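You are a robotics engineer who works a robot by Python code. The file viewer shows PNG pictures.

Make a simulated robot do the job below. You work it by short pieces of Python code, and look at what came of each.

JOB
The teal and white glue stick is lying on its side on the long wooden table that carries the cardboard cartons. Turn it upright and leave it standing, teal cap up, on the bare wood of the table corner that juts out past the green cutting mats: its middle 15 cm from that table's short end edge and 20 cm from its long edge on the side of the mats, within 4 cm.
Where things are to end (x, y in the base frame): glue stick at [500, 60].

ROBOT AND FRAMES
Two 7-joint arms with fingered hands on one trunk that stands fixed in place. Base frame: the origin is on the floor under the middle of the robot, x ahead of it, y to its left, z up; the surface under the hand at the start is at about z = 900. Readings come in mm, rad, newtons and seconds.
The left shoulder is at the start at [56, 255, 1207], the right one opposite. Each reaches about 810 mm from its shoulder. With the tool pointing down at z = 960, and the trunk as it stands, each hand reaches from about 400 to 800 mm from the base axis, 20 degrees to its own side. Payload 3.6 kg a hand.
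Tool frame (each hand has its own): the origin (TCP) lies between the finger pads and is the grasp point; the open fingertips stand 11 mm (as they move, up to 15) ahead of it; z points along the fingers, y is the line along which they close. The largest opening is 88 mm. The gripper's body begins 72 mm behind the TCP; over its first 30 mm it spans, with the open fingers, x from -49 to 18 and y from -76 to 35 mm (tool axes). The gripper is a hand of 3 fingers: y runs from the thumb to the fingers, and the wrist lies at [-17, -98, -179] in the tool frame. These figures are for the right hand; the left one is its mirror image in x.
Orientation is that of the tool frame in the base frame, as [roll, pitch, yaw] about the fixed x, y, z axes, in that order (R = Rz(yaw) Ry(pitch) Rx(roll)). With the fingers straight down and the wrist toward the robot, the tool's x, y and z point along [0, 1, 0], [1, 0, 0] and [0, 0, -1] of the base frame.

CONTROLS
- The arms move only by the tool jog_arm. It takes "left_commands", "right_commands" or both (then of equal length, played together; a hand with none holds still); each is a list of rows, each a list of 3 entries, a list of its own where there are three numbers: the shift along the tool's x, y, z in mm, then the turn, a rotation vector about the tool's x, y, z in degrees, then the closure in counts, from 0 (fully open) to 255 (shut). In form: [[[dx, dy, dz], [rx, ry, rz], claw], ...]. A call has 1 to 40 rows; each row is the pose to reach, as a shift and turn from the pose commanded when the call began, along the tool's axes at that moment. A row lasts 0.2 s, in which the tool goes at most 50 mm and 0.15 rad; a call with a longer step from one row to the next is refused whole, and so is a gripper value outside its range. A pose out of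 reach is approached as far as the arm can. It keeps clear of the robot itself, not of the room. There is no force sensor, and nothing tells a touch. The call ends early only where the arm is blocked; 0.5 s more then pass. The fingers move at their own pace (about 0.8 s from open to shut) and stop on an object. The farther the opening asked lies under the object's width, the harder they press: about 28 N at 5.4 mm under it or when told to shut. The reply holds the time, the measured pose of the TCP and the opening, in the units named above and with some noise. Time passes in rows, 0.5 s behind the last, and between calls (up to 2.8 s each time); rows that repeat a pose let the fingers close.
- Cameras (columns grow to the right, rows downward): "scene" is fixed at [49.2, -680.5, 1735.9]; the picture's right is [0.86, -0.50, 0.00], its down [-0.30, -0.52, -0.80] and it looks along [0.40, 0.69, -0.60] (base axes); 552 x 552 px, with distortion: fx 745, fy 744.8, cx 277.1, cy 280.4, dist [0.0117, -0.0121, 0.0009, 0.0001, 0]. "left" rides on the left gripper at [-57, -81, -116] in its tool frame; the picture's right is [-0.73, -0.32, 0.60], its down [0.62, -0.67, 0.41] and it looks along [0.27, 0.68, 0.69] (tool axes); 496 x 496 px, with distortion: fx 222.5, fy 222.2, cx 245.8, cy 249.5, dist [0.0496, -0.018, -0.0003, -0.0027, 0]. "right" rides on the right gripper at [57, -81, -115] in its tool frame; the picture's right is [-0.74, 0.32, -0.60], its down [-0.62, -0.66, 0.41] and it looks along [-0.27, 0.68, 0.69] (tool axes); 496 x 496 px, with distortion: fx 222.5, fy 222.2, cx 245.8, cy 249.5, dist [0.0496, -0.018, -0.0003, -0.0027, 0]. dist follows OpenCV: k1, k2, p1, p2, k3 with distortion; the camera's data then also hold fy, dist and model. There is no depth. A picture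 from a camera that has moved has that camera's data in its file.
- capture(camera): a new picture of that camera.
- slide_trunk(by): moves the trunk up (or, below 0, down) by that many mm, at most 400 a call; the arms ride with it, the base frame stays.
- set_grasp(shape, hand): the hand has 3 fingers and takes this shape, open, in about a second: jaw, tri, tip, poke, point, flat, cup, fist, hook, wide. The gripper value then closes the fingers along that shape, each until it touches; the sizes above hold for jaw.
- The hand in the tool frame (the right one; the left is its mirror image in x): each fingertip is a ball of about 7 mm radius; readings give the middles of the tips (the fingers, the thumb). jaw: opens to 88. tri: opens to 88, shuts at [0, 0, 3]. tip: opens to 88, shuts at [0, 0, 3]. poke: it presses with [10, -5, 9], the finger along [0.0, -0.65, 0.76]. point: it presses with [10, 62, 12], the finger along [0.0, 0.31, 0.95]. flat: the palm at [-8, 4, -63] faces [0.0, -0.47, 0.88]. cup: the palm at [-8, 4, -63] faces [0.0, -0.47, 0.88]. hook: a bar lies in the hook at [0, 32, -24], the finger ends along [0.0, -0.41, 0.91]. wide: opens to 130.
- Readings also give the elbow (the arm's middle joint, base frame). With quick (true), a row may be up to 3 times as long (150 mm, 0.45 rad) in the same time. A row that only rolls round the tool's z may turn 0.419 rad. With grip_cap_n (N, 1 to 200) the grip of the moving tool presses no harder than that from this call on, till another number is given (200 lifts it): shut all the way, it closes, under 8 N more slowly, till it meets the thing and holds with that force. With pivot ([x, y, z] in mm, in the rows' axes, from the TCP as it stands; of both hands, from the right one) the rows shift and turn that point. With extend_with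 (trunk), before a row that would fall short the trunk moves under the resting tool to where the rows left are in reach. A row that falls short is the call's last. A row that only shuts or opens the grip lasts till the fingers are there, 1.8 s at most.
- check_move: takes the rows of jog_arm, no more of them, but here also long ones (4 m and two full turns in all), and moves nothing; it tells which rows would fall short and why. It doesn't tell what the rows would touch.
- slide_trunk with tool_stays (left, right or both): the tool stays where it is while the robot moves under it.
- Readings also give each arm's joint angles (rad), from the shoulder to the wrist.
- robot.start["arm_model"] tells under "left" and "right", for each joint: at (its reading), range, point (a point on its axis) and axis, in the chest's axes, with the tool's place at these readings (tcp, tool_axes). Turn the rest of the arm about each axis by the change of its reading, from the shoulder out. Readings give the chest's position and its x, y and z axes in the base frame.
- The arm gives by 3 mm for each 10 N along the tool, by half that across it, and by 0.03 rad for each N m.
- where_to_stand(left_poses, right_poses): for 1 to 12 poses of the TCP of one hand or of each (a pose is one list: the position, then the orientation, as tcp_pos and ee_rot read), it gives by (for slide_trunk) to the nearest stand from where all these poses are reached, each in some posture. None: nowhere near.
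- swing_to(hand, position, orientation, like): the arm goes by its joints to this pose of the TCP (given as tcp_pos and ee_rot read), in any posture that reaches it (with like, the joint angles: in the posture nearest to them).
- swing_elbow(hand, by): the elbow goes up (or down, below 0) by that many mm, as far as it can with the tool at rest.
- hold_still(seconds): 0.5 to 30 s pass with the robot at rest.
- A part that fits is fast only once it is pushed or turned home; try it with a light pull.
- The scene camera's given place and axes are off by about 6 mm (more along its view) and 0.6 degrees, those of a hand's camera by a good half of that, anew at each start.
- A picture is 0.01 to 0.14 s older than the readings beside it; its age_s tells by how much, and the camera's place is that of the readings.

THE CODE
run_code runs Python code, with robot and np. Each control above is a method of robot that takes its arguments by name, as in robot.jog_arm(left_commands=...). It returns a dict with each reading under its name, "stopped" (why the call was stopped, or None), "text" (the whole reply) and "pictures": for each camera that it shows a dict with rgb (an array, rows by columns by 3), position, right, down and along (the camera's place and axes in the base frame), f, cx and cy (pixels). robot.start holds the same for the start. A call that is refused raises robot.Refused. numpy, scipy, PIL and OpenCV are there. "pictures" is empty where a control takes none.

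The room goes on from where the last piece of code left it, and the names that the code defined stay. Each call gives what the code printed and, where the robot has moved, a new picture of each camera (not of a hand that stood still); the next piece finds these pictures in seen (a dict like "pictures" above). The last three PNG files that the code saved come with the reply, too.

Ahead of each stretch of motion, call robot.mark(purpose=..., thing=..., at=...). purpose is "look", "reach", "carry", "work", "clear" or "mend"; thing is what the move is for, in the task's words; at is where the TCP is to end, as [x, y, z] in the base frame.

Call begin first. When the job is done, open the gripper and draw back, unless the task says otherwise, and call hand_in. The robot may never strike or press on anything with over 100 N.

Request:
begin()

```text
The code runs in /workdir/runs/start0.
clock: 0.0
left_tcp_pos: [418.0, 231.6, 1178.2]
left_ee_rot: [-3.139, 0.0, 1.57]
left_width: 87.8
left_shape: jaw
left_fingertips: [[-9.7, 50.6, 3.0], [9.8, 51.4, 3.3], [0.3, -50.7, 0.8]]
left_joint angles: [1.477, 0.846, -0.717, 2.29, 1.258, -2.014, 1.141]
left_elbow: [275.8, 477.0, 1191.1]
right_tcp_pos: [578.5, -110.7, 1182.1]
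right_ee_rot: [-3.14, 0.004, 1.571]
right_width: 87.9
right_shape: jaw
right_fingertips: [[10.0, 50.9, 3.2], [-10.1, 51.0, 3.4], [0.2, -50.4, 1.4]]
right_joint angles: [1.403, 0.157, -0.611, 1.569, 0.527, -2.018, 0.679]
right_elbow: [362.8, -286.3, 1150.9]
trunk travel left (down, up): [-350.0, 407.0]
chest position: [40.4, 0.4, 1207.6]
chest axes: [[0.9953, -0.0003, -0.0963], [0.0002, 1.0, -0.0006], [0.0963, 0.0006, 0.9953]]
at 0 s; pictures: scene, right, left
```

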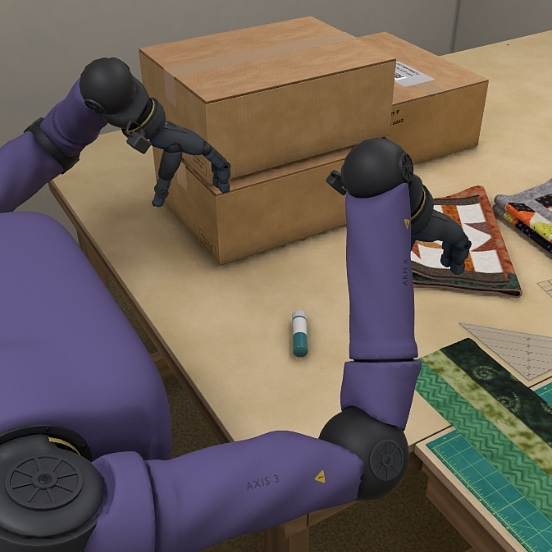

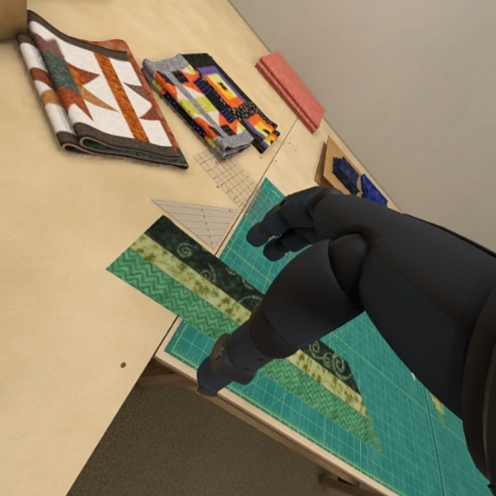

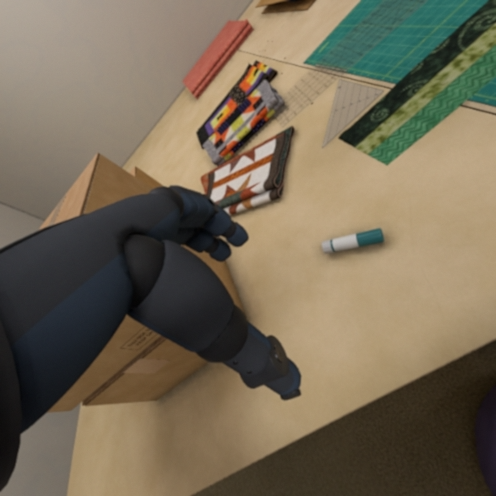

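```python
import numpy as np, cv2
from PIL import Image
print(robot.start.keys())
for k,v in robot.start.items():
    if k not in ('pictures','text'): print(k, v)
P=robot.start['pictures']
for c,p in P.items():
    print(c,{k:v for k,v in p.items() if k!='rgb'})
    Image.fromarray(p['rgb']).save(f'{c}0.png')
def crop(p,box,s,name):
    im=Image.fromarray(p['rgb']).crop(box); im=im.resize((im.width*s,im.height*s),Image.BICUBIC); im.save(name)
crop(P['scene'],(260,290,340,370),10,'c_scene.png')
crop(P['left'],(310,200,400,280),10,'c_left.png')
crop(P['scene'],(0,0,552,552),2,'c_full.png')
```

```text
dict_keys(['stopped', 'text', 'clock', 'left_tcp_pos', 'left_ee_rot', 'left_width', 'left_shape', 'left_fingertips', 'left_joint angles', 'left_elbow', 'right_tcp_pos', 'right_ee_rot', 'right_width', 'right_shape', 'right_fingertips', 'right_joint angles', 'right_elbow', 'trunk travel left (down, up)', 'chest position', 'chest axes', 'pictures', 'arm_model'])
stopped None
clock 0.0
left_tcp_pos [418.0, 231.6, 1178.2]
left_ee_rot [-3.139, 0.0, 1.57]
left_width 87.8
left_shape jaw
left_fingertips [[-9.7, 50.6, 3.0], [9.8, 51.4, 3.3], [0.3, -50.7, 0.8]]
left_joint angles [1.477, 0.846, -0.717, 2.29, 1.258, -2.014, 1.141]
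left_elbow [275.8, 477.0, 1191.1]
right_tcp_pos [578.5, -110.7, 1182.1]
right_ee_rot [-3.14, 0.004, 1.571]
right_width 87.9
right_shape jaw
right_fingertips [[10.0, 50.9, 3.2], [-10.1, 51.0, 3.4], [0.2, -50.4, 1.4]]
right_joint angles [1.403, 0.157, -0.611, 1.569, 0.527, -2.018, 0.679]
right_elbow [362.8, -286.3, 1150.9]
trunk travel left (down, up) [-350.0, 407.0]
chest position [40.4, 0.4, 1207.6]
chest axes [[0.9953, -0.0003, -0.0963], [0.0002, 1.0, -0.0006], [0.0963, 0.0006, 0.9953]]
arm_model {'left': {'at': [1.47602, 0.84736, -0.71698, 2.2897, 1.25926, -2.01463, 1.14057], 'range': [[-1.15192, 2.96706], [-0.40143, 2.56563], [-2.56563, 2.56563], [0.03491, 2.51327], [-2.86234, 2.86234], [-2.00713, 2.00713], [-3.00197, 3.00197]], 'point': [[15.8, 185.8, 0.7], [15.8, 253.9, 0.7], [77.5, 324.0, -4.9], [237.7, 475.0, 2.6], [261.7, 407.4, 67.4], [259.1, 246.6, 179.1], [296.4, 246.7, 138.6]], 'axis': [[0.0001, -1.0, -0.0006], [0.0912, -0.0006, 0.9958], [-0.6592, -0.7496, 0.0599], [0.5027, -0.4985, -0.7062], [0.0132, 0.8213, -0.5704], [-0.6687, -0.4168, -0.6158], [-0.6771, -0.0009, 0.7359]], 'slides': [False, False, False, False, False, False, False], 'tcp': [374.0, 230.0, 10.6], 'tool_axes': [[-0.0005, 1.0, 0.0008], [0.9952, 0.0004, 0.0979], [0.0979, 0.0008, -0.9952]]}, 'right': {'at': [1.40377, 0.15691, -0.61174, 1.56975, 0.52761, -2.01778, 0.67963], 'range': [[-1.15192, 2.96706], [-0.40143, 2.56563], [-2.56563, 2.56563], [0.03491, 2.51327], [-2.86234, 2.86234], [-2.00713, 2.00713], [-3.00197, 3.00197]], 'point': [[15.8, -187.3, 0.5], [15.8, -255.3, 0.4], [107.0, -270.0, -14.6], [326.3, -287.5, -26.7], [375.3, -239.9, 41.7], [418.9, -128.9, 197.1], [456.2, -128.9, 156.6]], 'axis': [[0.0001, -1.0, -0.0006], [-0.1629, 0.0006, -0.9866], [0.9745, -0.1561, -0.161], [-0.0326, -0.809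, 0.5869], [0.2229, 0.5666, 0.7933], [0.4623, -0.7779, 0.4257], [0.6777, 0.0003, -0.7354]], 'slides': [False, False, False, False, False, False, False], 'tcp': [533.9, -112.1, 28.7], 'tool_axes': [[-0.0001, 1.0, 0.0003], [0.9951, 0.0001, 0.0986], [0.0986, 0.0003, -0.9951]]}}
scene {'position': array([  49.2, -680.5, 1735.9]), 'right': array([ 0.8634, -0.5046,  0.    ]), 'down': array([-0.3042, -0.5205, -0.7978]), 'along': array([ 0.4026,  0.6888, -0.6029]), 'f': 745.0, 'cx': 277.1, 'cy': 280.4, 'fy': 744.8, 'dist': array([ 0.0117, -0.0121,  0.0009,  0.0001,  0.    ]), 'model': 'radial', 'age_s': 0.091}
right {'position': array([ 498.4,  -53.6, 1298.3]), 'right': array([ 0.3195, -0.7344,  0.5989]), 'down': array([-0.6666, -0.6233, -0.4088]), 'along': array([ 0.6734, -0.2687, -0.6887]), 'f': 222.5, 'cx': 245.8, 'cy': 249.5, 'fy': 222.2, 'dist': array([ 0.0496, -0.018 , -0.0003, -0.0027,  0.    ]), 'model': 'radial', 'age_s': 0.024}
left {'position': array([ 337.5,  173.5, 1296. ]), 'right': array([-0.3196, -0.7354, -0.5974]), 'down': array([-0.6646,  0.6234, -0.4119]), 'along': array([ 0.6753,  0.2654, -0.6881]), 'f': 222.5, 'cx': 245.8, 'cy': 249.5, 'fy': 222.2, 'dist': array([ 0.0496, -0.018 , -0.0003, -0.0027,  0.    ]), 'model': 'radial', 'age_s': 0.024}
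at 0 s; pictures: c_scene.png, c_left.png, c_full.png
```

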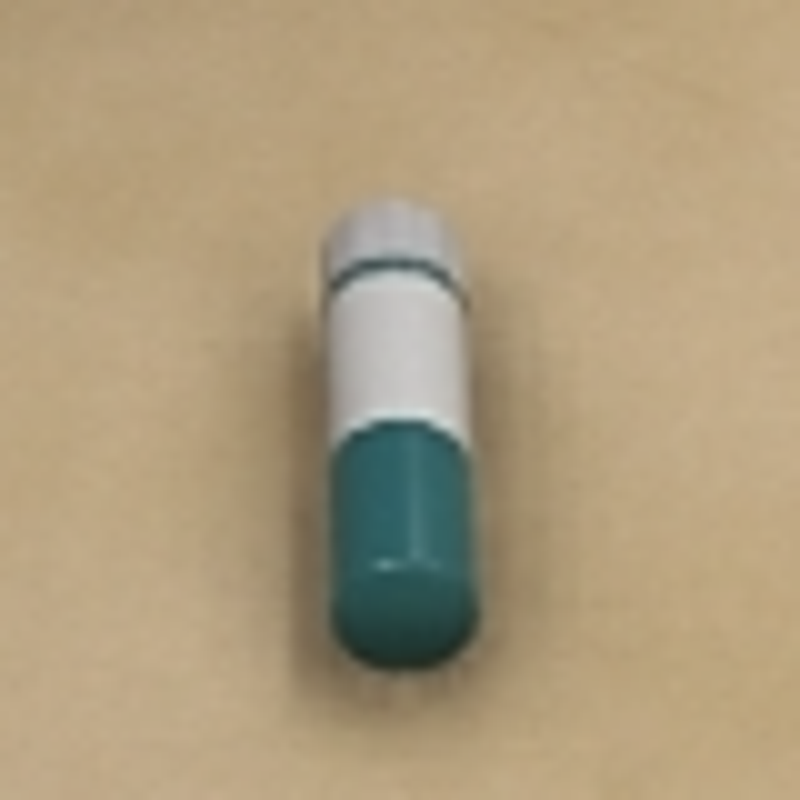

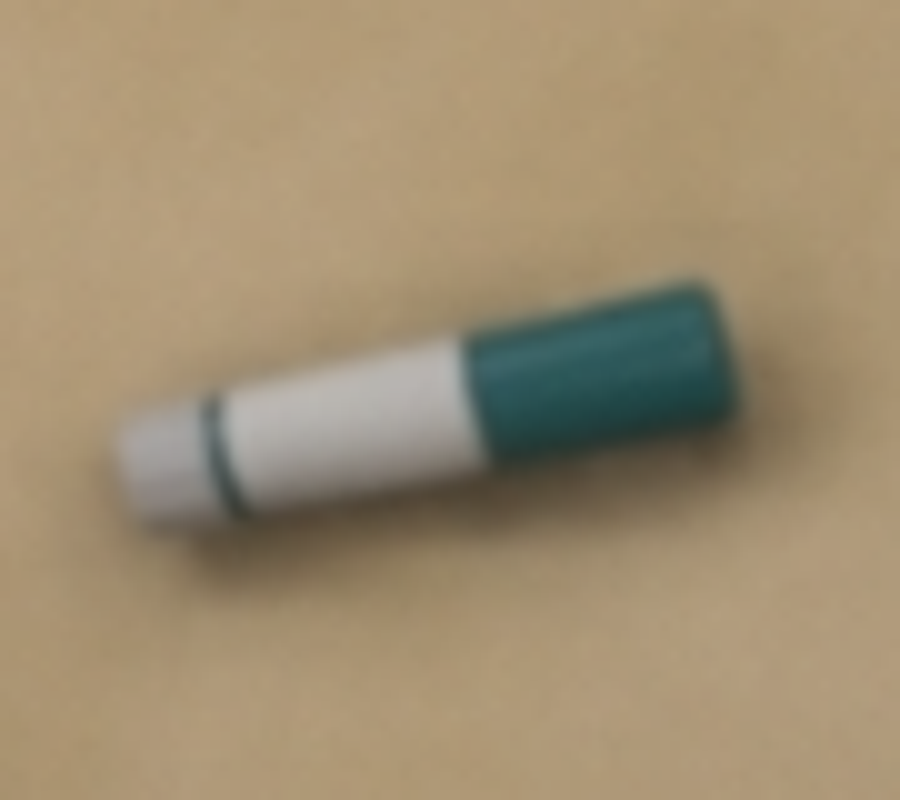

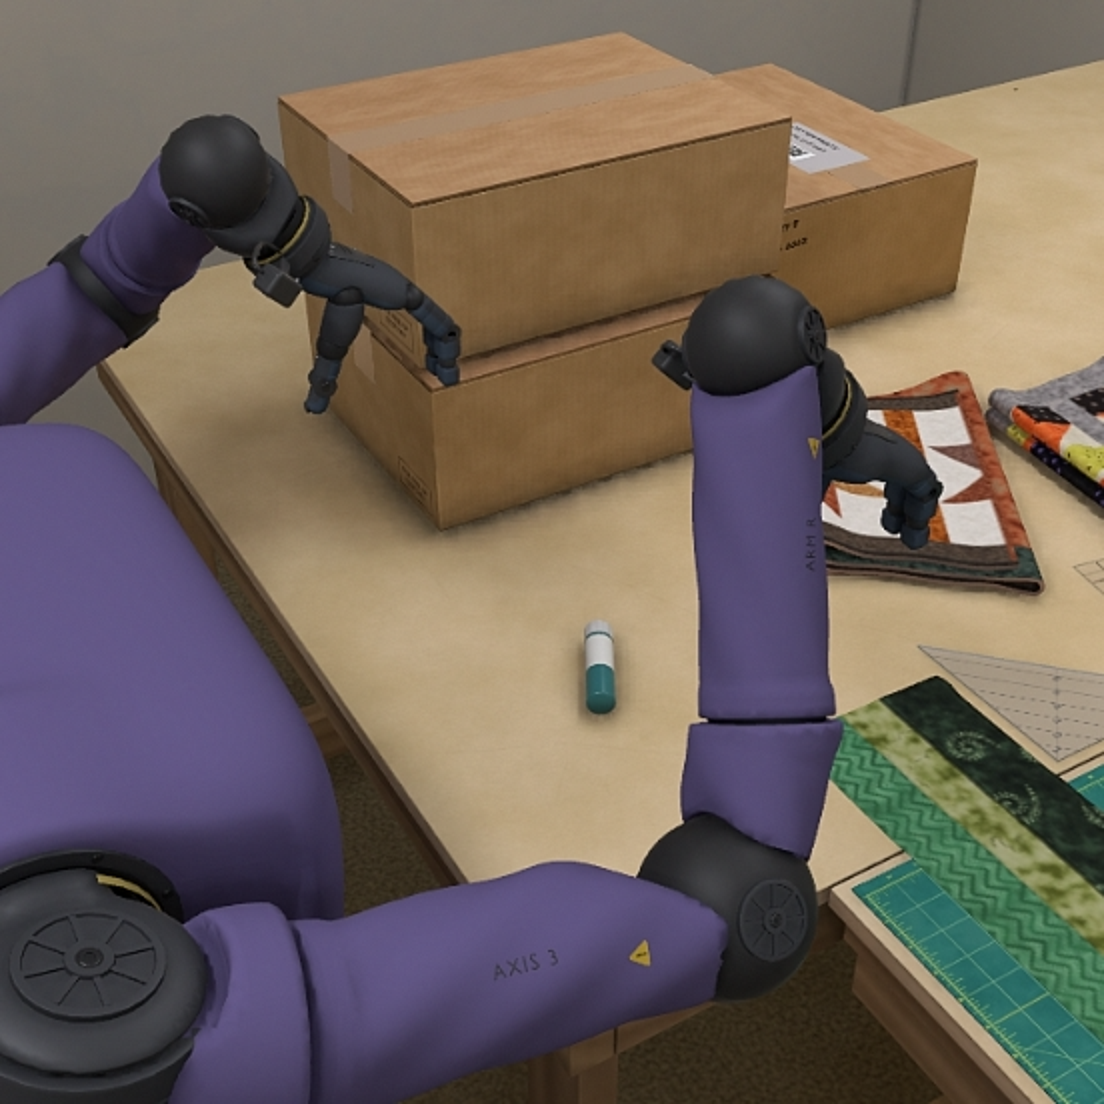

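```python
from scipy.spatial.transform import Rotation as Rot
def K(p): return np.array([[p['f'],0,p['cx']],[0,p.get('fy',p['f']),p['cy']],[0,0,1.]])
def ray(p,uv):
    n=cv2.undistortPoints(np.array([[uv]],float),K(p),np.array(p['dist'],float)).ravel()
    d=n[0]*p['right']+n[1]*p['down']+p['along']; return np.array(p['position'],float),d/np.linalg.norm(d)
def onz(p,uv,z):
    o,d=ray(p,uv); return o+d*(z-o[2])/d[2]
def proj(p,X):
    X=np.atleast_2d(np.array(X,float))-p['position']
    c=np.stack([X@p['right'],X@p['down'],X@p['along']],1)
    uv,_=cv2.projectPoints(c,np.zeros(3),np.zeros(3),K(p),np.array(p['dist'],float))
    return uv.reshape(-1,2)
def tri(obs):
    A=np.zeros((3,3));b=np.zeros(3)
    rs=[ray(p,uv) for p,uv in obs]
    for o,d in rs:
        M=np.eye(3)-np.outer(d,d);A+=M;b+=M@o
    X=np.linalg.solve(A,b)
    return X,[np.linalg.norm(np.cross(X-o,d)) for o,d in rs]
S,L,R_=P['scene'],P['left'],P['right']
# cap end centre, base end centre
print('cap',tri([(S,(260+40.6-.5,290+62-.5)),(L,(310+72.5-.5,200+35-.5))]))
print('mid',tri([(S,(260+40.2-.5,290+47.8-.5)),(L,(310+48.5-.5,200+40-.5))]))
print('base',tri([(S,(260+39.3-.5,290+25.5-.5)),(L,(310+13.5-.5,200+47-.5))]))
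# table features
print('strip corner',tri([(R_,(107,268)),(L,(387,165))]))
print('strip corner2',tri([(R_,(163,215)),(L,(339,137)),(S,(470,338))]))
print('tri corner',tri([(R_,(151,200)),(L,(323,147)),(S,(459,322))]))
for z in (895,900,905):
    print(z)
    for n,p,uv in [('S end edge',S,(50,183)),('S end edge',S,(232,441)),('L end edge',L,(200,491)),('L end edge',L,(495,338)),('R long edge',R_,(67,495)),('R long edge',R_,(177,317)),('S long edge',S,(411,446)),('S long edge',S,(450,427)),('carton corner',S,(221,264)),('carton c2',S,(477,146))]:
        print(n,onz(p,uv,z).round(0))
print('target',proj(S,[500,60,900]),proj(L,[500,60,900]),proj(R_,[500,60,900]))
crop(L,(0,0,496,496),2,'c_left.png');crop(R_,(0,0,496,496),2,'c_right.png')
```

```text
cap (array([541.90644368,  87.58528125, 899.36607104]), [np.float64(0.29754973321342004), np.float64(0.2975497332135775)])
mid (array([561.4589147 , 119.84497995, 897.606548  ]), [np.float64(0.10437423192481098), np.float64(0.10437423192479707)])
base (array([594.67006389, 174.67912432, 894.63634168]), [np.float64(1.4649373300396311), np.float64(1.4649373300394626)])
strip corner (array([648.8085926 ,  -8.34486412, 907.98556008]), [np.float64(1.759484853154351), np.float64(1.7594848531543772)])
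strip corner2 (array([817.49101173, -14.90372669, 890.84051216]), [np.float64(8.527322977124589), np.float64(5.342223075821776), np.float64(5.331082843326409)])
tri corner (array([826.26022597,  23.41912506, 894.46491317]), [np.float64(7.338676649872317), np.float64(4.5338452604522095), np.float64(4.942014667566609)])
895
S end edge [352. 855. 895.]
S end edge [358. -21. 895.]
L end edge [353. 599. 895.]
L end edge [356.  94. 895.]
R long edge [ 426. -147.  895.]
R long edge [ 651. -148.  895.]
S long edge [ 578. -160.  895.]
S long edge [ 650. -161.  895.]
carton corner [544. 380. 895.]
carton c2 [1311.  506.  895.]
900
S end edge [350. 846. 900.]
S end edge [357. -25. 900.]
L end edge [353. 594. 900.]
L end edge [356.  95. 900.]
R long edge [ 427. -146.  900.]
R long edge [ 649. -146.  900.]
S long edge [ 574. -163.  900.]
S long edge [ 647. -164.  900.]
carton corner [541. 374. 900.]
carton c2 [1304.  499.  900.]
905
S end edge [348. 837. 905.]
S end edge [355. -29. 905.]
L end edge [353. 588. 905.]
L end edge [355.  96. 905.]
R long edge [ 428. -145.  905.]
R long edge [ 647. -145.  905.]
S long edge [ 571. -166.  905.]
S long edge [ 643. -167.  905.]
carton corner [538. 367. 905.]
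carton c2 [1296.  492.  905.]
target [[286.80405937 370.35414526]] [[418.03509321 239.40630474]] [[-58.1756487 334.9490866]]
at 0 s; pictures: c_left.png, c_right.png
```

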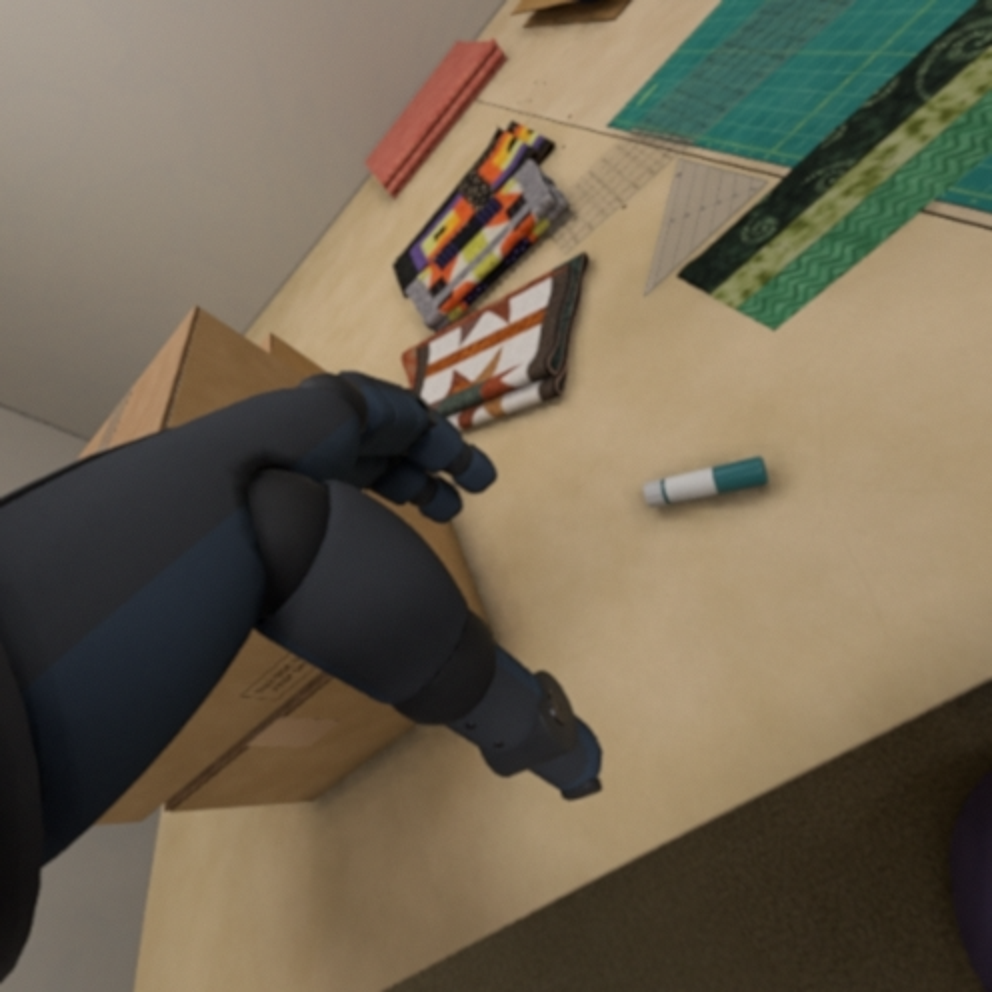

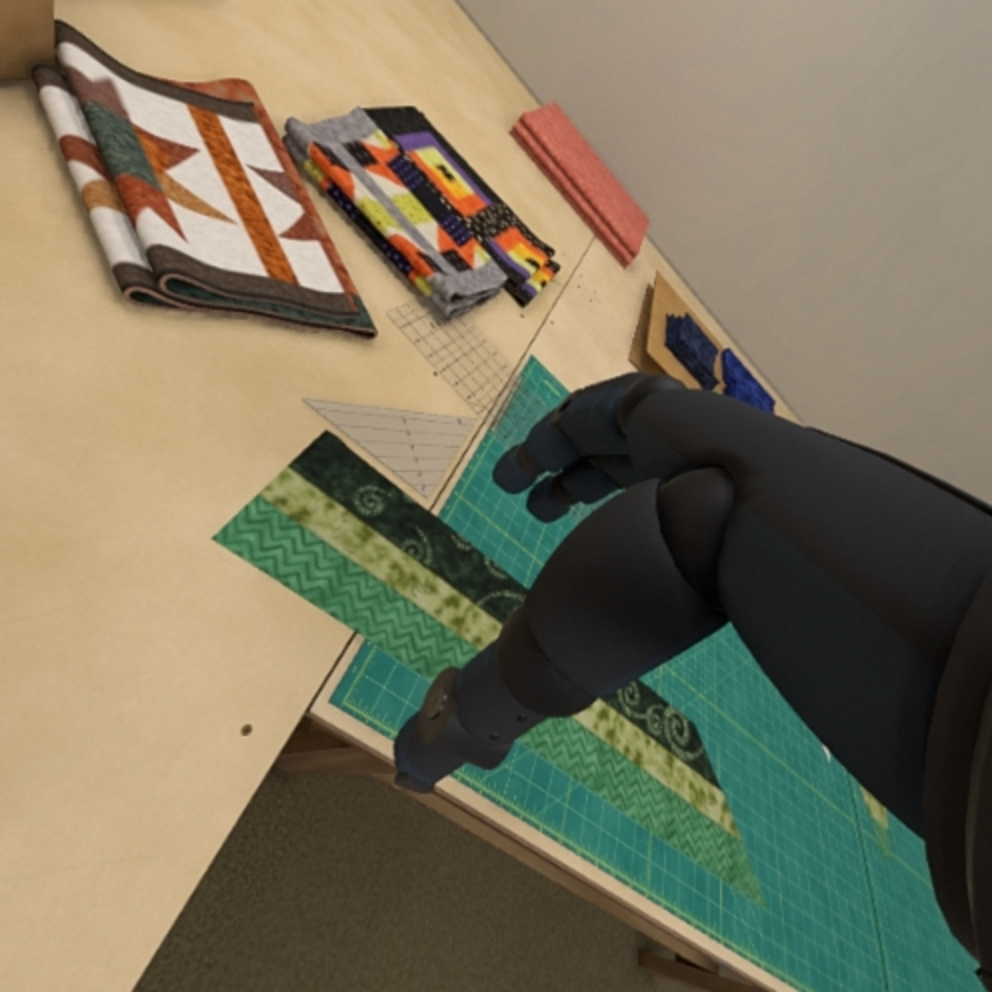

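```python
for z in (908,912,916):
    for n,p,uv1,uv2 in [('S',S,(260+40.6-.5,290+62-.5),(260+39.3-.5,290+25.5-.5)),('L',L,(310+72.5-.5,200+35-.5),(310+13.5-.5,200+47-.5))]:
        a=onz(p,uv1,z);b=onz(p,uv2,z);print(z,n,a.round(1),b.round(1),np.linalg.norm(a-b).round(1),np.degrees(np.arctan2(*(b-a)[[1,0]])).round(1))
d=(np.array([545,95,912])-S['position'])@S['along'];print('dia S',14.6*d/745)
d=(np.array([545,95,912])-L['position'])@L['along'];print('depth L',d)
def pose(r,h='left'): return np.array(r[h+'_tcp_pos'],float),Rot.from_euler('xyz',r[h+'_ee_rot']).as_matrix()
def grasp_R(head,al):
    b=np.array([np.cos(np.radians(head)),np.sin(np.radians(head)),0]) # cap->base
    al=np.radians(al);dn=np.array([0,0,-1.])
    z=dn*np.cos(al)+b*np.sin(al);x=b*np.cos(al)-dn*np.sin(al)
    return np.stack([x,np.cross(z,x),z],1)
def place_R(psi,al):
    n=np.array([np.cos(np.radians(psi)),np.sin(np.radians(psi)),0]);b=np.array([0,0,-1.]);al=np.radians(al)
    z=n*np.cos(al)+b*np.sin(al);x=b*np.cos(al)-n*np.sin(al)
    return np.stack([x,np.cross(z,x),z],1)
def row(p0,R0,p,R,c):
    return [list(map(float,R0.T@(np.array(p)-p0))),list(map(float,np.degrees(Rot.from_matrix(R0.T@R).as_rotvec()))),int(c)]
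p0,R0=pose(robot.start)
Rg=grasp_R(58.5,20)
for psi in (-60,-80,-100):
    Rp=place_R(psi,20)
    rows=[row(p0,R0,np.array([553,118,917])-90*Rg[:,2],Rg,0),row(p0,R0,[553,118,917],Rg,0),row(p0,R0,[545,110,990],Rg,0),row(p0,R0,[505,65,1000],Rp,0),row(p0,R0,[500,60,958],Rp,0),row(p0,R0,np.array([500,60,990])-90*Rp[:,2],Rp,0)]
    r=robot.check_move(left_commands=rows);print(psi,r['text'])
```

```text
908 S [537.2  79.8 908. ] [584.3 160.3 908. ] 93.3 59.7
908 L [537.1  89.5 908. ] [587.8 174.6 908. ] 99.1 59.2
912 S [534.8  76.1 912. ] [581.7 156.2 912. ] 92.9 59.7
912 L [535.1  90.4 912. ] [585.2 174.6 912. ] 98.1 59.2
916 S [532.4  72.4 916. ] [579.1 152.2 916. ] 92.4 59.7
916 L [533.   91.2 916. ] [582.6 174.6 916. ] 97.0 59.2
dia S 24.114551320805372
depth L 383.52125
-60 every row is in reach
left fingertips at the last pose, as now bent (base frame): [[503.0, 153.0, 1032.0], [500.0, 159.0, 1013.0], [412.0, 106.0, 1023.0]]
-80 every row is in reach
left fingertips at the last pose, as now bent (base frame): [[535.0, 145.0, 1032.0], [534.0, 152.0, 1014.0], [434.0, 133.0, 1023.0]]
-100 every row is in reach
left fingertips at the last pose, as now bent (base frame): [[562.0, 128.0, 1032.0], [563.0, 134.0, 1014.0], [463.0, 151.0, 1023.0]]
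at 0 s; pictures: scene
```

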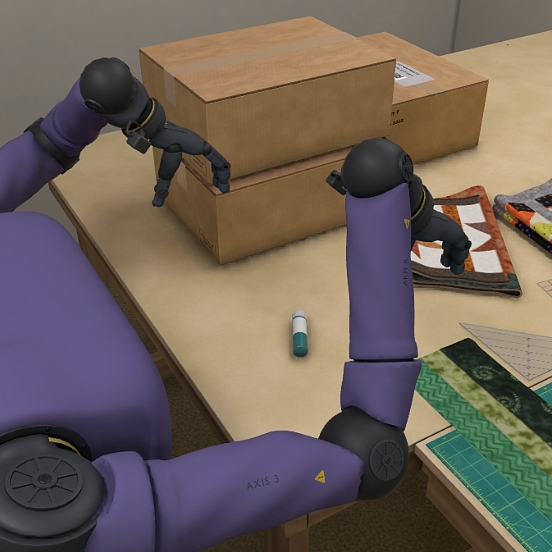

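```python
st=robot.start
def tips(r,h):
    p,R=pose(r,h);return p+np.array(r[h+'_fingertips'])@R.T
def overlay(p,pts,box,s,name,r=None):
    im=np.array(Image.fromarray(p['rgb']).crop(box).resize(((box[2]-box[0])*s,(box[3]-box[1])*s),Image.BICUBIC))
    for X in pts:
        uv=proj(p,X)[0];c=((uv+.5-box[:2])*s)
        cv2.circle(im,tuple(int(round(v)) for v in c),2,(255,0,0),-1)
        if r:
            dd=np.linalg.norm(X-p['position']);cv2.circle(im,tuple(int(round(v)) for v in c),int(r*p['f']/dd*s),(255,255,0),1)
    if name: Image.fromarray(im).save(name)
    return im
a=overlay(S,tips(st,'left'),(140,140,250,220),8,None,7);b=overlay(S,tips(st,'right'),(390,210,500,290),8,None,7)
Image.fromarray(np.vstack([a,b])).save('o1.png')
overlay(L,tips(st,'left'),(170,190,330,420),5,'o2.png',7)
M=st['arm_model']['left']
def fk(q,r,M=M):
    Rr=np.eye(3);t=np.zeros(3);pts=[]
    for i in range(7):
        pt=Rr@np.array(M['point'][i])+t;ax=Rr@np.array(M['axis'][i]);pts.append(pt)
        Q=Rot.from_rotvec(ax/np.linalg.norm(ax)*(q[i]-M['at'][i])).as_matrix()
        Rr=Q@Rr;t=Q@(t-pt)+pt
    C=np.array(r['chest axes']).T;c=np.array(r['chest position'])
    return C@(Rr@np.array(M['tcp'])+t)+c,C@Rr@np.array(M['tool_axes']).T,np.array(pts)@C.T+c
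print(fk(st['left_joint angles'],st))
from scipy.optimize import least_squares
def ik(p,R,q0,r):
    lo,hi=np.array(M['range']).T
    def f(q):
        a,b,_=fk(q,r);return np.r_[(a-p),300*Rot.from_matrix(b@R.T).as_rotvec(),3*(q-q0)]
    s=least_squares(f,np.clip(q0,lo+1e-3,hi-1e-3),bounds=(lo,hi));return s.x
q=np.array(st['left_joint angles'])
qg=ik(np.array([553,118,917]),Rg,q,st);print('grasp',qg.round(2),fk(qg,st)[2][[3,5]].round())
for psi in (-50,-60,-70,-80,-90,-100,-110):
    qq=ik(np.array([500,60,958]),place_R(psi,20),qg,st);print(psi,qq.round(2),fk(qq,st)[2][[3,5]].round().tolist(), np.degrees(Rot.from_matrix(Rg.T@place_R(psi,20)).magnitude()).round())
```

```text
(array([ 413.88925431,  229.73099581, 1182.4741907 ]), array([[ 6.29166452e-04,  9.99943450e-01,  4.01354675e-03],
       [ 1.00000029e+00, -6.87053532e-04, -6.04602401e-04],
       [-5.30706561e-04,  4.01348008e-03, -9.99943892e-01]]), array([[  56.23031   ,  186.19568   , 1206.66369   ],
       [  56.2439705 ,  254.29567999, 1206.62283281],
       [ 117.23360794,  324.28945351, 1195.1073512 ],
       [ 277.64276902,  475.02935752, 1187.17266918],
       [ 307.5816005 ,  407.4209738 , 1249.43842244],
       [ 315.34264303,  246.68869201, 1360.98692894],
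       [ 348.6730258 ,  246.69089641, 1317.16546501]]))
grasp [ 1.2   0.53 -1.34  1.77  0.53 -1.29  0.59] [[ 312.  387. 1085.]
 [ 446.  130. 1091.]]
-50 [ 0.01 -0.1  -0.37  2.1  -0.28 -0.76  1.49] [[58.0, 214.0, 896.0], [313.0, 130.0, 1003.0]] 110.0
-60 [ 0.08  0.05 -0.36  2.09  0.03 -0.76  1.37] [[79.0, 260.0, 894.0], [328.0, 162.0, 1003.0]] 105.0
-70 [ 0.18  0.24 -0.4   2.05  0.32 -0.73  1.31] [[108.0, 316.0, 904.0], [349.0, 190.0, 1003.0]] 101.0
-80 [ 0.31  0.44 -0.51  1.98  0.62 -0.62  1.26] [[143.0, 374.0, 931.0], [374.0, 214.0, 1003.0]] 97.0
-90 [ 0.53  0.65 -0.76  1.88  0.99 -0.44  1.13] [[187.0, 426.0, 979.0], [402.0, 234.0, 1003.0]] 94.0
-100 [ 0.55  0.58 -0.66  1.75  1.46 -0.61  0.61] [[196.0, 410.0, 973.0], [434.0, 248.0, 1004.0]] 92.0
-110 [ 0.55  0.44 -0.51  1.61  1.6  -0.91  0.34] [[207.0, 376.0, 960.0], [468.0, 257.0, 1004.0]] 91.0
at 0 s; pictures: o1.png, o2.png
```

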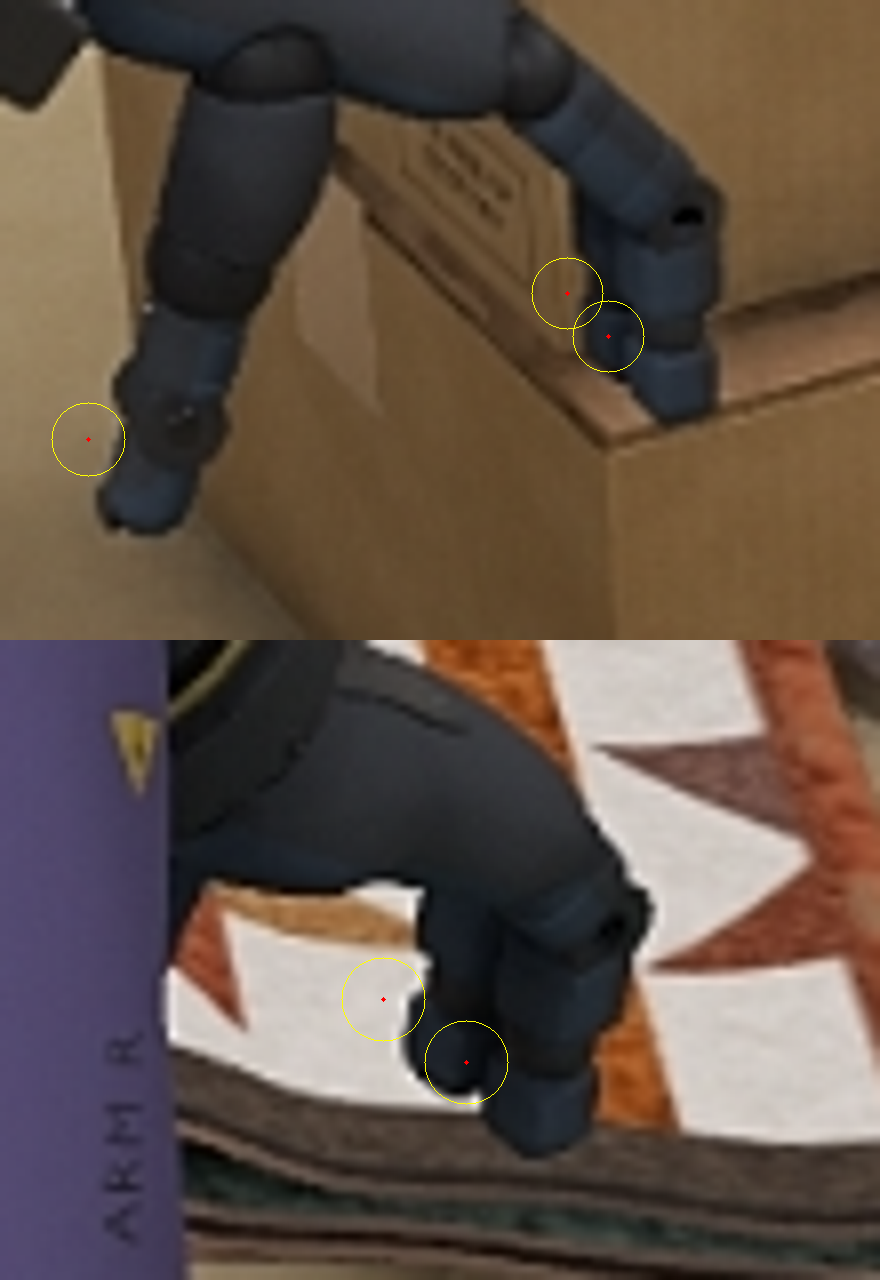

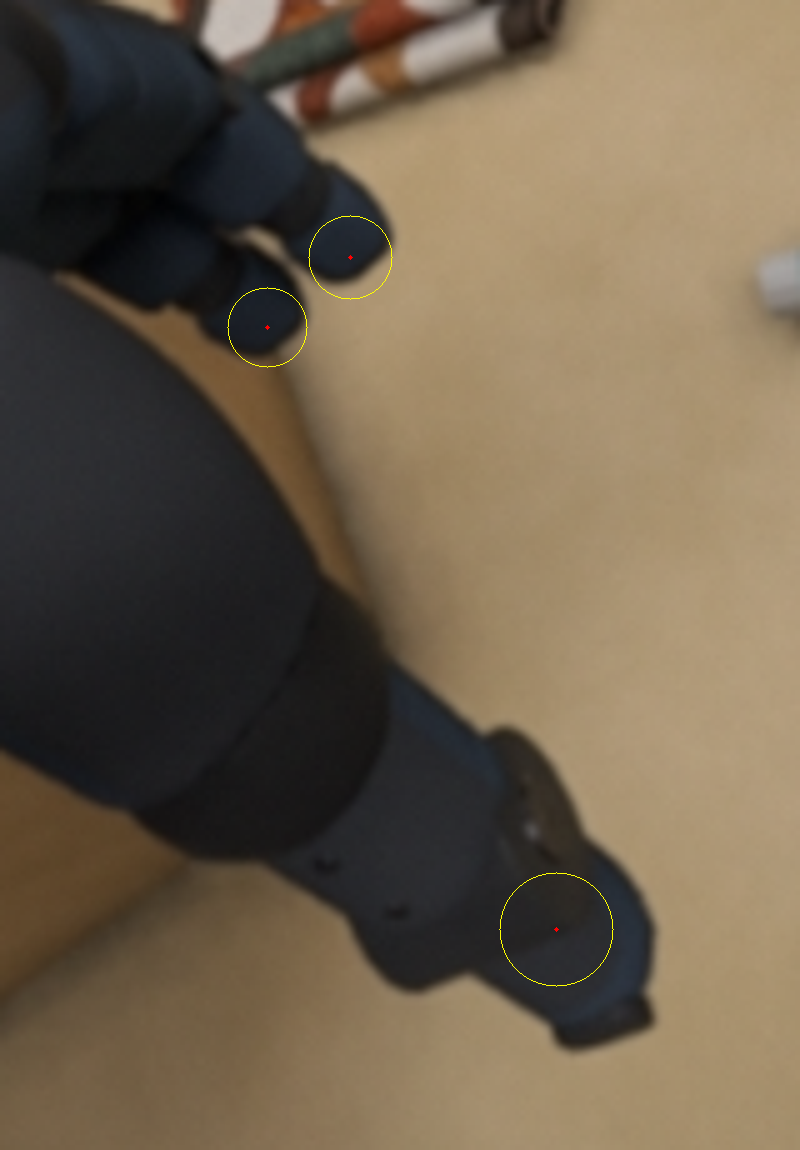

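```python
from scipy.spatial.transform import Slerp
def ease(t): return 0.5-0.5*np.cos(np.pi*t)
cmd={'p':p0.copy(),'R':R0.copy(),'c':0}
def mkrows(poses):
    return [row(cmd['p'],cmd['R'],p,R,c) for p,R,c in poses]
def steps(poses):
    pp,RR=cmd['p'],cmd['R'];o=[]
    for p,R,c in poses:
        o.append((round(float(np.linalg.norm(p-pp)),1),round(float(Rot.from_matrix(RR.T@R).magnitude()),3)));pp,RR=p,R
    return o
def go(poses,**kw):
    r=robot.jog_arm(left_commands=mkrows(poses),**kw)
    cmd['p'],cmd['R'],cmd['c']=np.array(poses[-1][0],float),poses[-1][1],poses[-1][2]
    p,R=pose(r);print(r['text']);print('err',(p-cmd['p']).round(1),np.degrees(Rot.from_matrix(R@cmd['R'].T).as_rotvec()).round(2))
    return r
def bez(ps,t):
    ps=[np.array(p,float) for p in ps]
    while len(ps)>1: ps=[a*(1-t)+b*t for a,b in zip(ps[:-1],ps[1:])]
    return ps[0]
def path(ctrl,R1,c1,n,p_s=None,R_s=None,c_s=None,rt=(0,1)):
    p_s=cmd['p'] if p_s is None else p_s;R_s=cmd['R'] if R_s is None else R_s;c_s=cmd['c'] if c_s is None else c_s
    sl=Slerp([0,1],Rot.from_matrix([R_s,R1]));o=[]
    for i in range(1,n+1):
        t=i/n;s=ease(t);u=ease(np.clip((t-rt[0])/(rt[1]-rt[0]),0,1))
        o.append((bez([p_s]+list(ctrl),s),sl(u).as_matrix(),int(round(c_s+(c1-c_s)*s))))
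    return o
Rg=grasp_R(59.3,20);G=np.array([554,125,917.]);pre=G-65*Rg[:,2]
ps=path([G-150*Rg[:,2],pre],Rg,70,11);print(steps(ps))
print(robot.check_move(left_commands=mkrows(ps))['text'])
robot.mark(purpose='reach',thing='glue stick',at=pre.round().tolist())
r1=go(ps)
```

```text
[(8.9, 0.013), (25.1, 0.038), (37.0, 0.059), (42.9, 0.076), (42.8, 0.087), (38.0, 0.091), (30.9, 0.087), (23.4, 0.076), (16.6, 0.059), (10.1, 0.038), (3.4, 0.013)]
every row is in reach
left fingertips at the last pose, as now bent (base frame): [[581.0, 72.0, 975.0], [590.0, 88.0, 982.0], [498.0, 132.0, 980.0]]
clock: 3.4
left_tcp_pos: [542.7, 105.0, 980.0]
left_ee_rot: [3.137, -0.351, 1.04]
left_width: 66.1
left_shape: jaw
left_fingertips: [[-9.5, 39.9, 4.0], [10.1, 39.7, 3.6], [0.2, -40.5, 2.8]]
left_joint angles: [1.428, 0.534, -1.445, 1.881, 0.688, -1.391, 0.719]
left_elbow: [331.8, 391.4, 1144.1]
right_tcp_pos: [578.4, -110.7, 1181.8]
right_ee_rot: [-3.14, 0.004, 1.571]
right_width: 87.9
right_shape: jaw
right_fingertips: [[10.0, 50.9, 3.2], [-10.1, 51.0, 3.4], [0.2, -50.4, 1.4]]
right_joint angles: [1.405, 0.155, -0.613, 1.569, 0.527, -2.021, 0.681]
right_elbow: [364.9, -286.6, 1148.1]
left joints allow a turn about the tool's z of: [3.316, -2.443]
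trunk travel left (down, up): [-350.0, 407.0]
chest position: [40.5, -0.4, 1207.4]
chest axes: [[0.9953, 0.0, -0.097], [0.0, 1.0, -0.0002], [0.097, 0.0002, 0.9953]]
err [ 0.1 -0.9  1.9] [-0.03 -0.27  0.2 ]
at 3 s; pictures: scene, left
```

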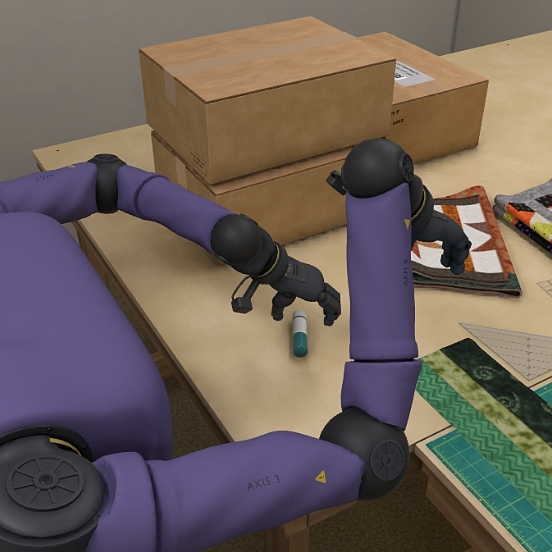

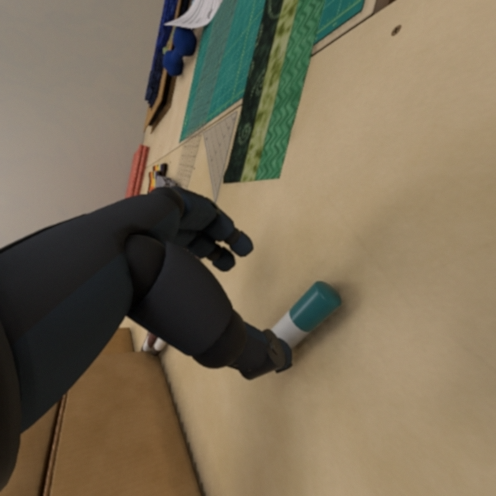

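```python
S1,L1=seen['scene'],seen['left']
print({k:v for k,v in L1.items() if k!='rgb'})
crop(L1,(255,265,355,365),9,'a.png')
crop(S1,(255,270,355,370),9,'b.png')
crop(L1,(200,0,420,220),4,'c.png')
```

```text
{'position': array([ 424.6,   66.5, 1069.7]), 'right': array([-0.5179, -0.2572, -0.816 ]), 'down': array([-0.2042,  0.9633, -0.174 ]), 'along': array([ 0.8308,  0.0765, -0.5514]), 'f': 222.5, 'cx': 245.8, 'cy': 249.5, 'fy': 222.2, 'dist': array([ 0.0496, -0.018 , -0.0003, -0.0027,  0.    ]), 'model': 'radial', 'age_s': 0.018}
at 3 s; pictures: a.png, b.png, c.png
```

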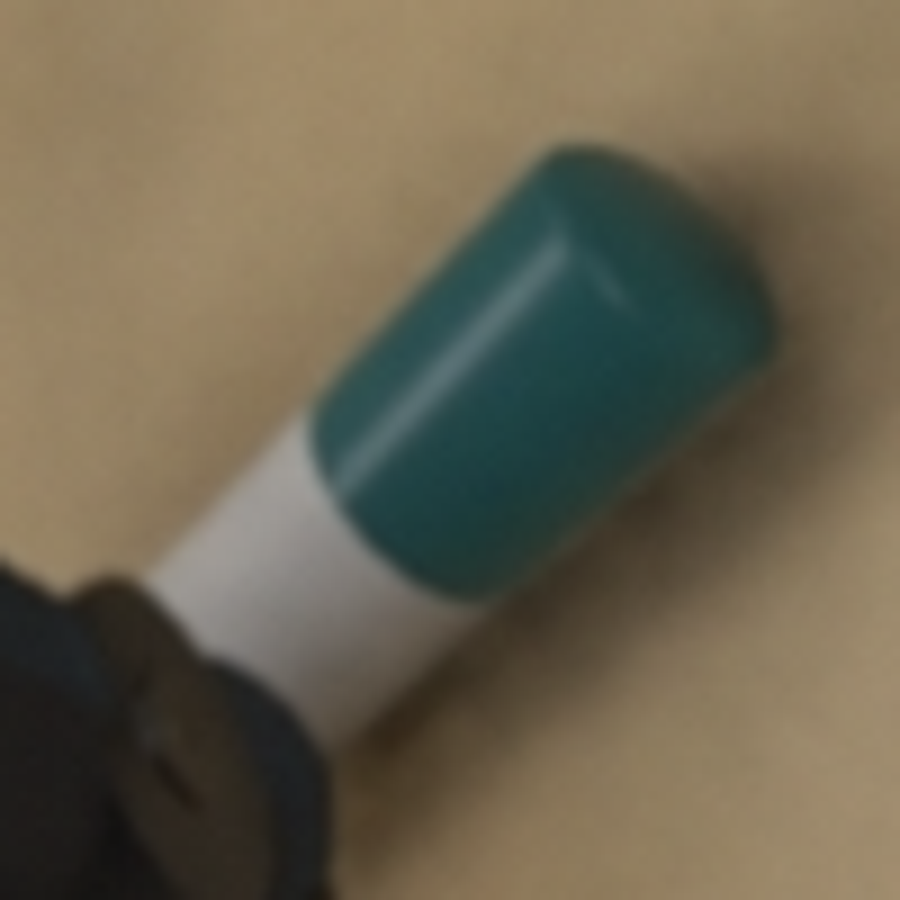

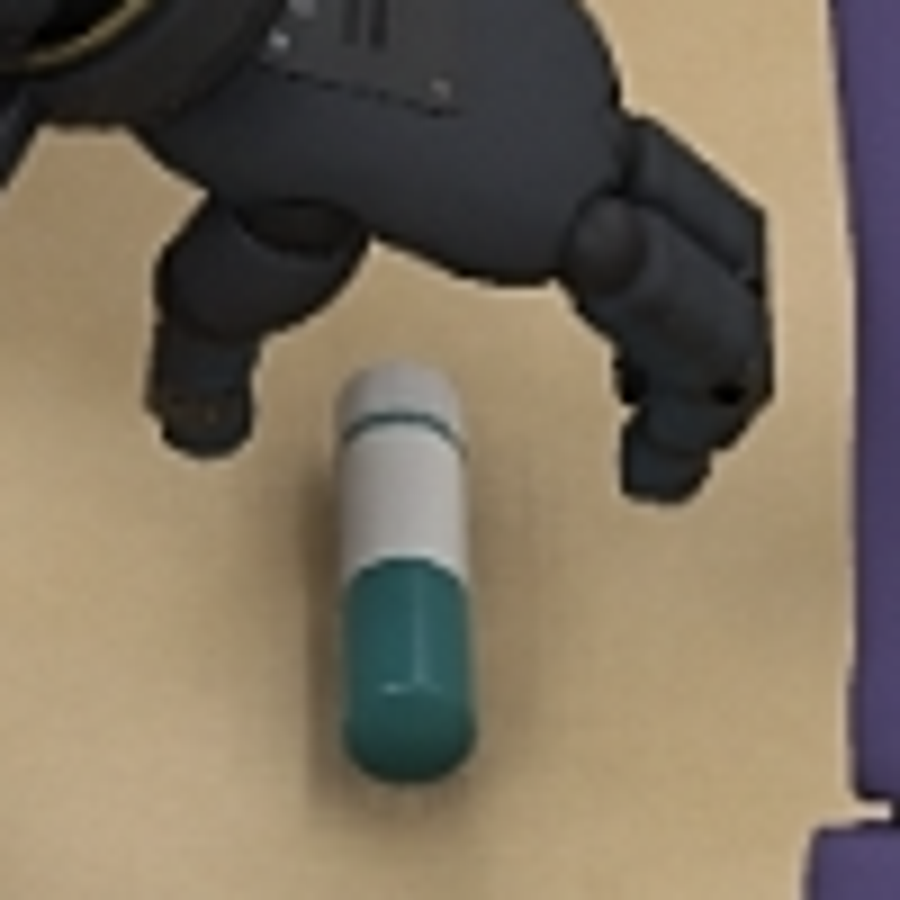

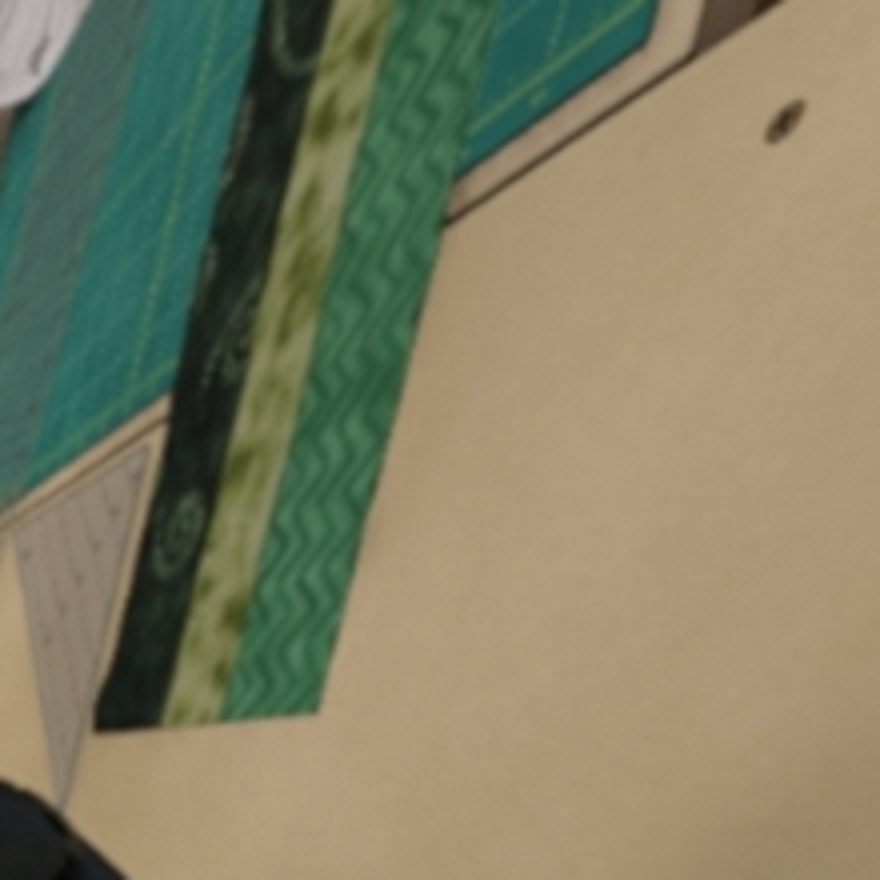

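```python
def tile(p,c,h=12,s=12):
    x,y=int(c[0]),int(c[1]);im=Image.fromarray(p['rgb']).crop((x-h,y-h,x+h+1,y+h+1)).resize(((2*h+1)*s,(2*h+1)*s),Image.BICUBIC)
    im=np.array(im);q=((np.array(c)-[x-h,y-h]+.5)*s).round().astype(int)
    cv2.drawMarker(im,tuple(map(int,q)),(255,0,0),cv2.MARKER_CROSS,14,1);return im
feat={'stripA':[('L',(387,164.5)),('L1',(279.3,178)),('R',(105.5,268.5))],
      'stripB':[('L',(338,137)),('L1',(223,182.5)),('R',(163,214.5)),('S',(470,337.5))],
      'screw':[('L1',(395.8,30)),('R',(122.5,364.5))],
      'tri':[('L',(322,147.5)),('R',(151,199)),('S',(458.5,322.3))],
      'junc':[('L',(460,104.5)),('L1',(310.3,55.5)),('R',(177.5,316)),('S',(451,426))]}
cams={'L':L,'L1':L1,'R':R_,'S':S}
rows_=[]
for k,v in feat.items():
    t=[tile(cams[c],uv,10,12) for c,uv in v]
    while len(t)<4:t.append(np.zeros_like(t[0]))
    rows_.append(np.hstack(t));print(k,tri([(cams[c],uv) for c,uv in v if c!='S']))
Image.fromarray(np.vstack(rows_)).save('a.png')
```

```text
stripA (array([648.91813689,  -7.92317363, 903.94819357]), [np.float64(3.474857709479584), np.float64(3.0674027033040323), np.float64(2.2707369492809746)])
stripB (array([805.20292917,  -9.20783527, 904.78989515]), [np.float64(3.396868454083289), np.float64(2.7183620110023616), np.float64(1.6402824732257084)])
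screw (array([ 549.8769738 , -115.36550088,  903.74476367]), [np.float64(1.9696133438075154), np.float64(1.9696133438077394)])
tri (array([811.79735818,  28.06885226, 911.74599851]), [np.float64(0.2938985369080129), np.float64(0.293898536907766)])
junc (array([ 648.36884156, -145.96298688,  906.55084368]), [np.float64(3.198938806389896), np.float64(2.348514439026298), np.float64(1.2583159713124243)])
at 3 s; pictures: a.png
```

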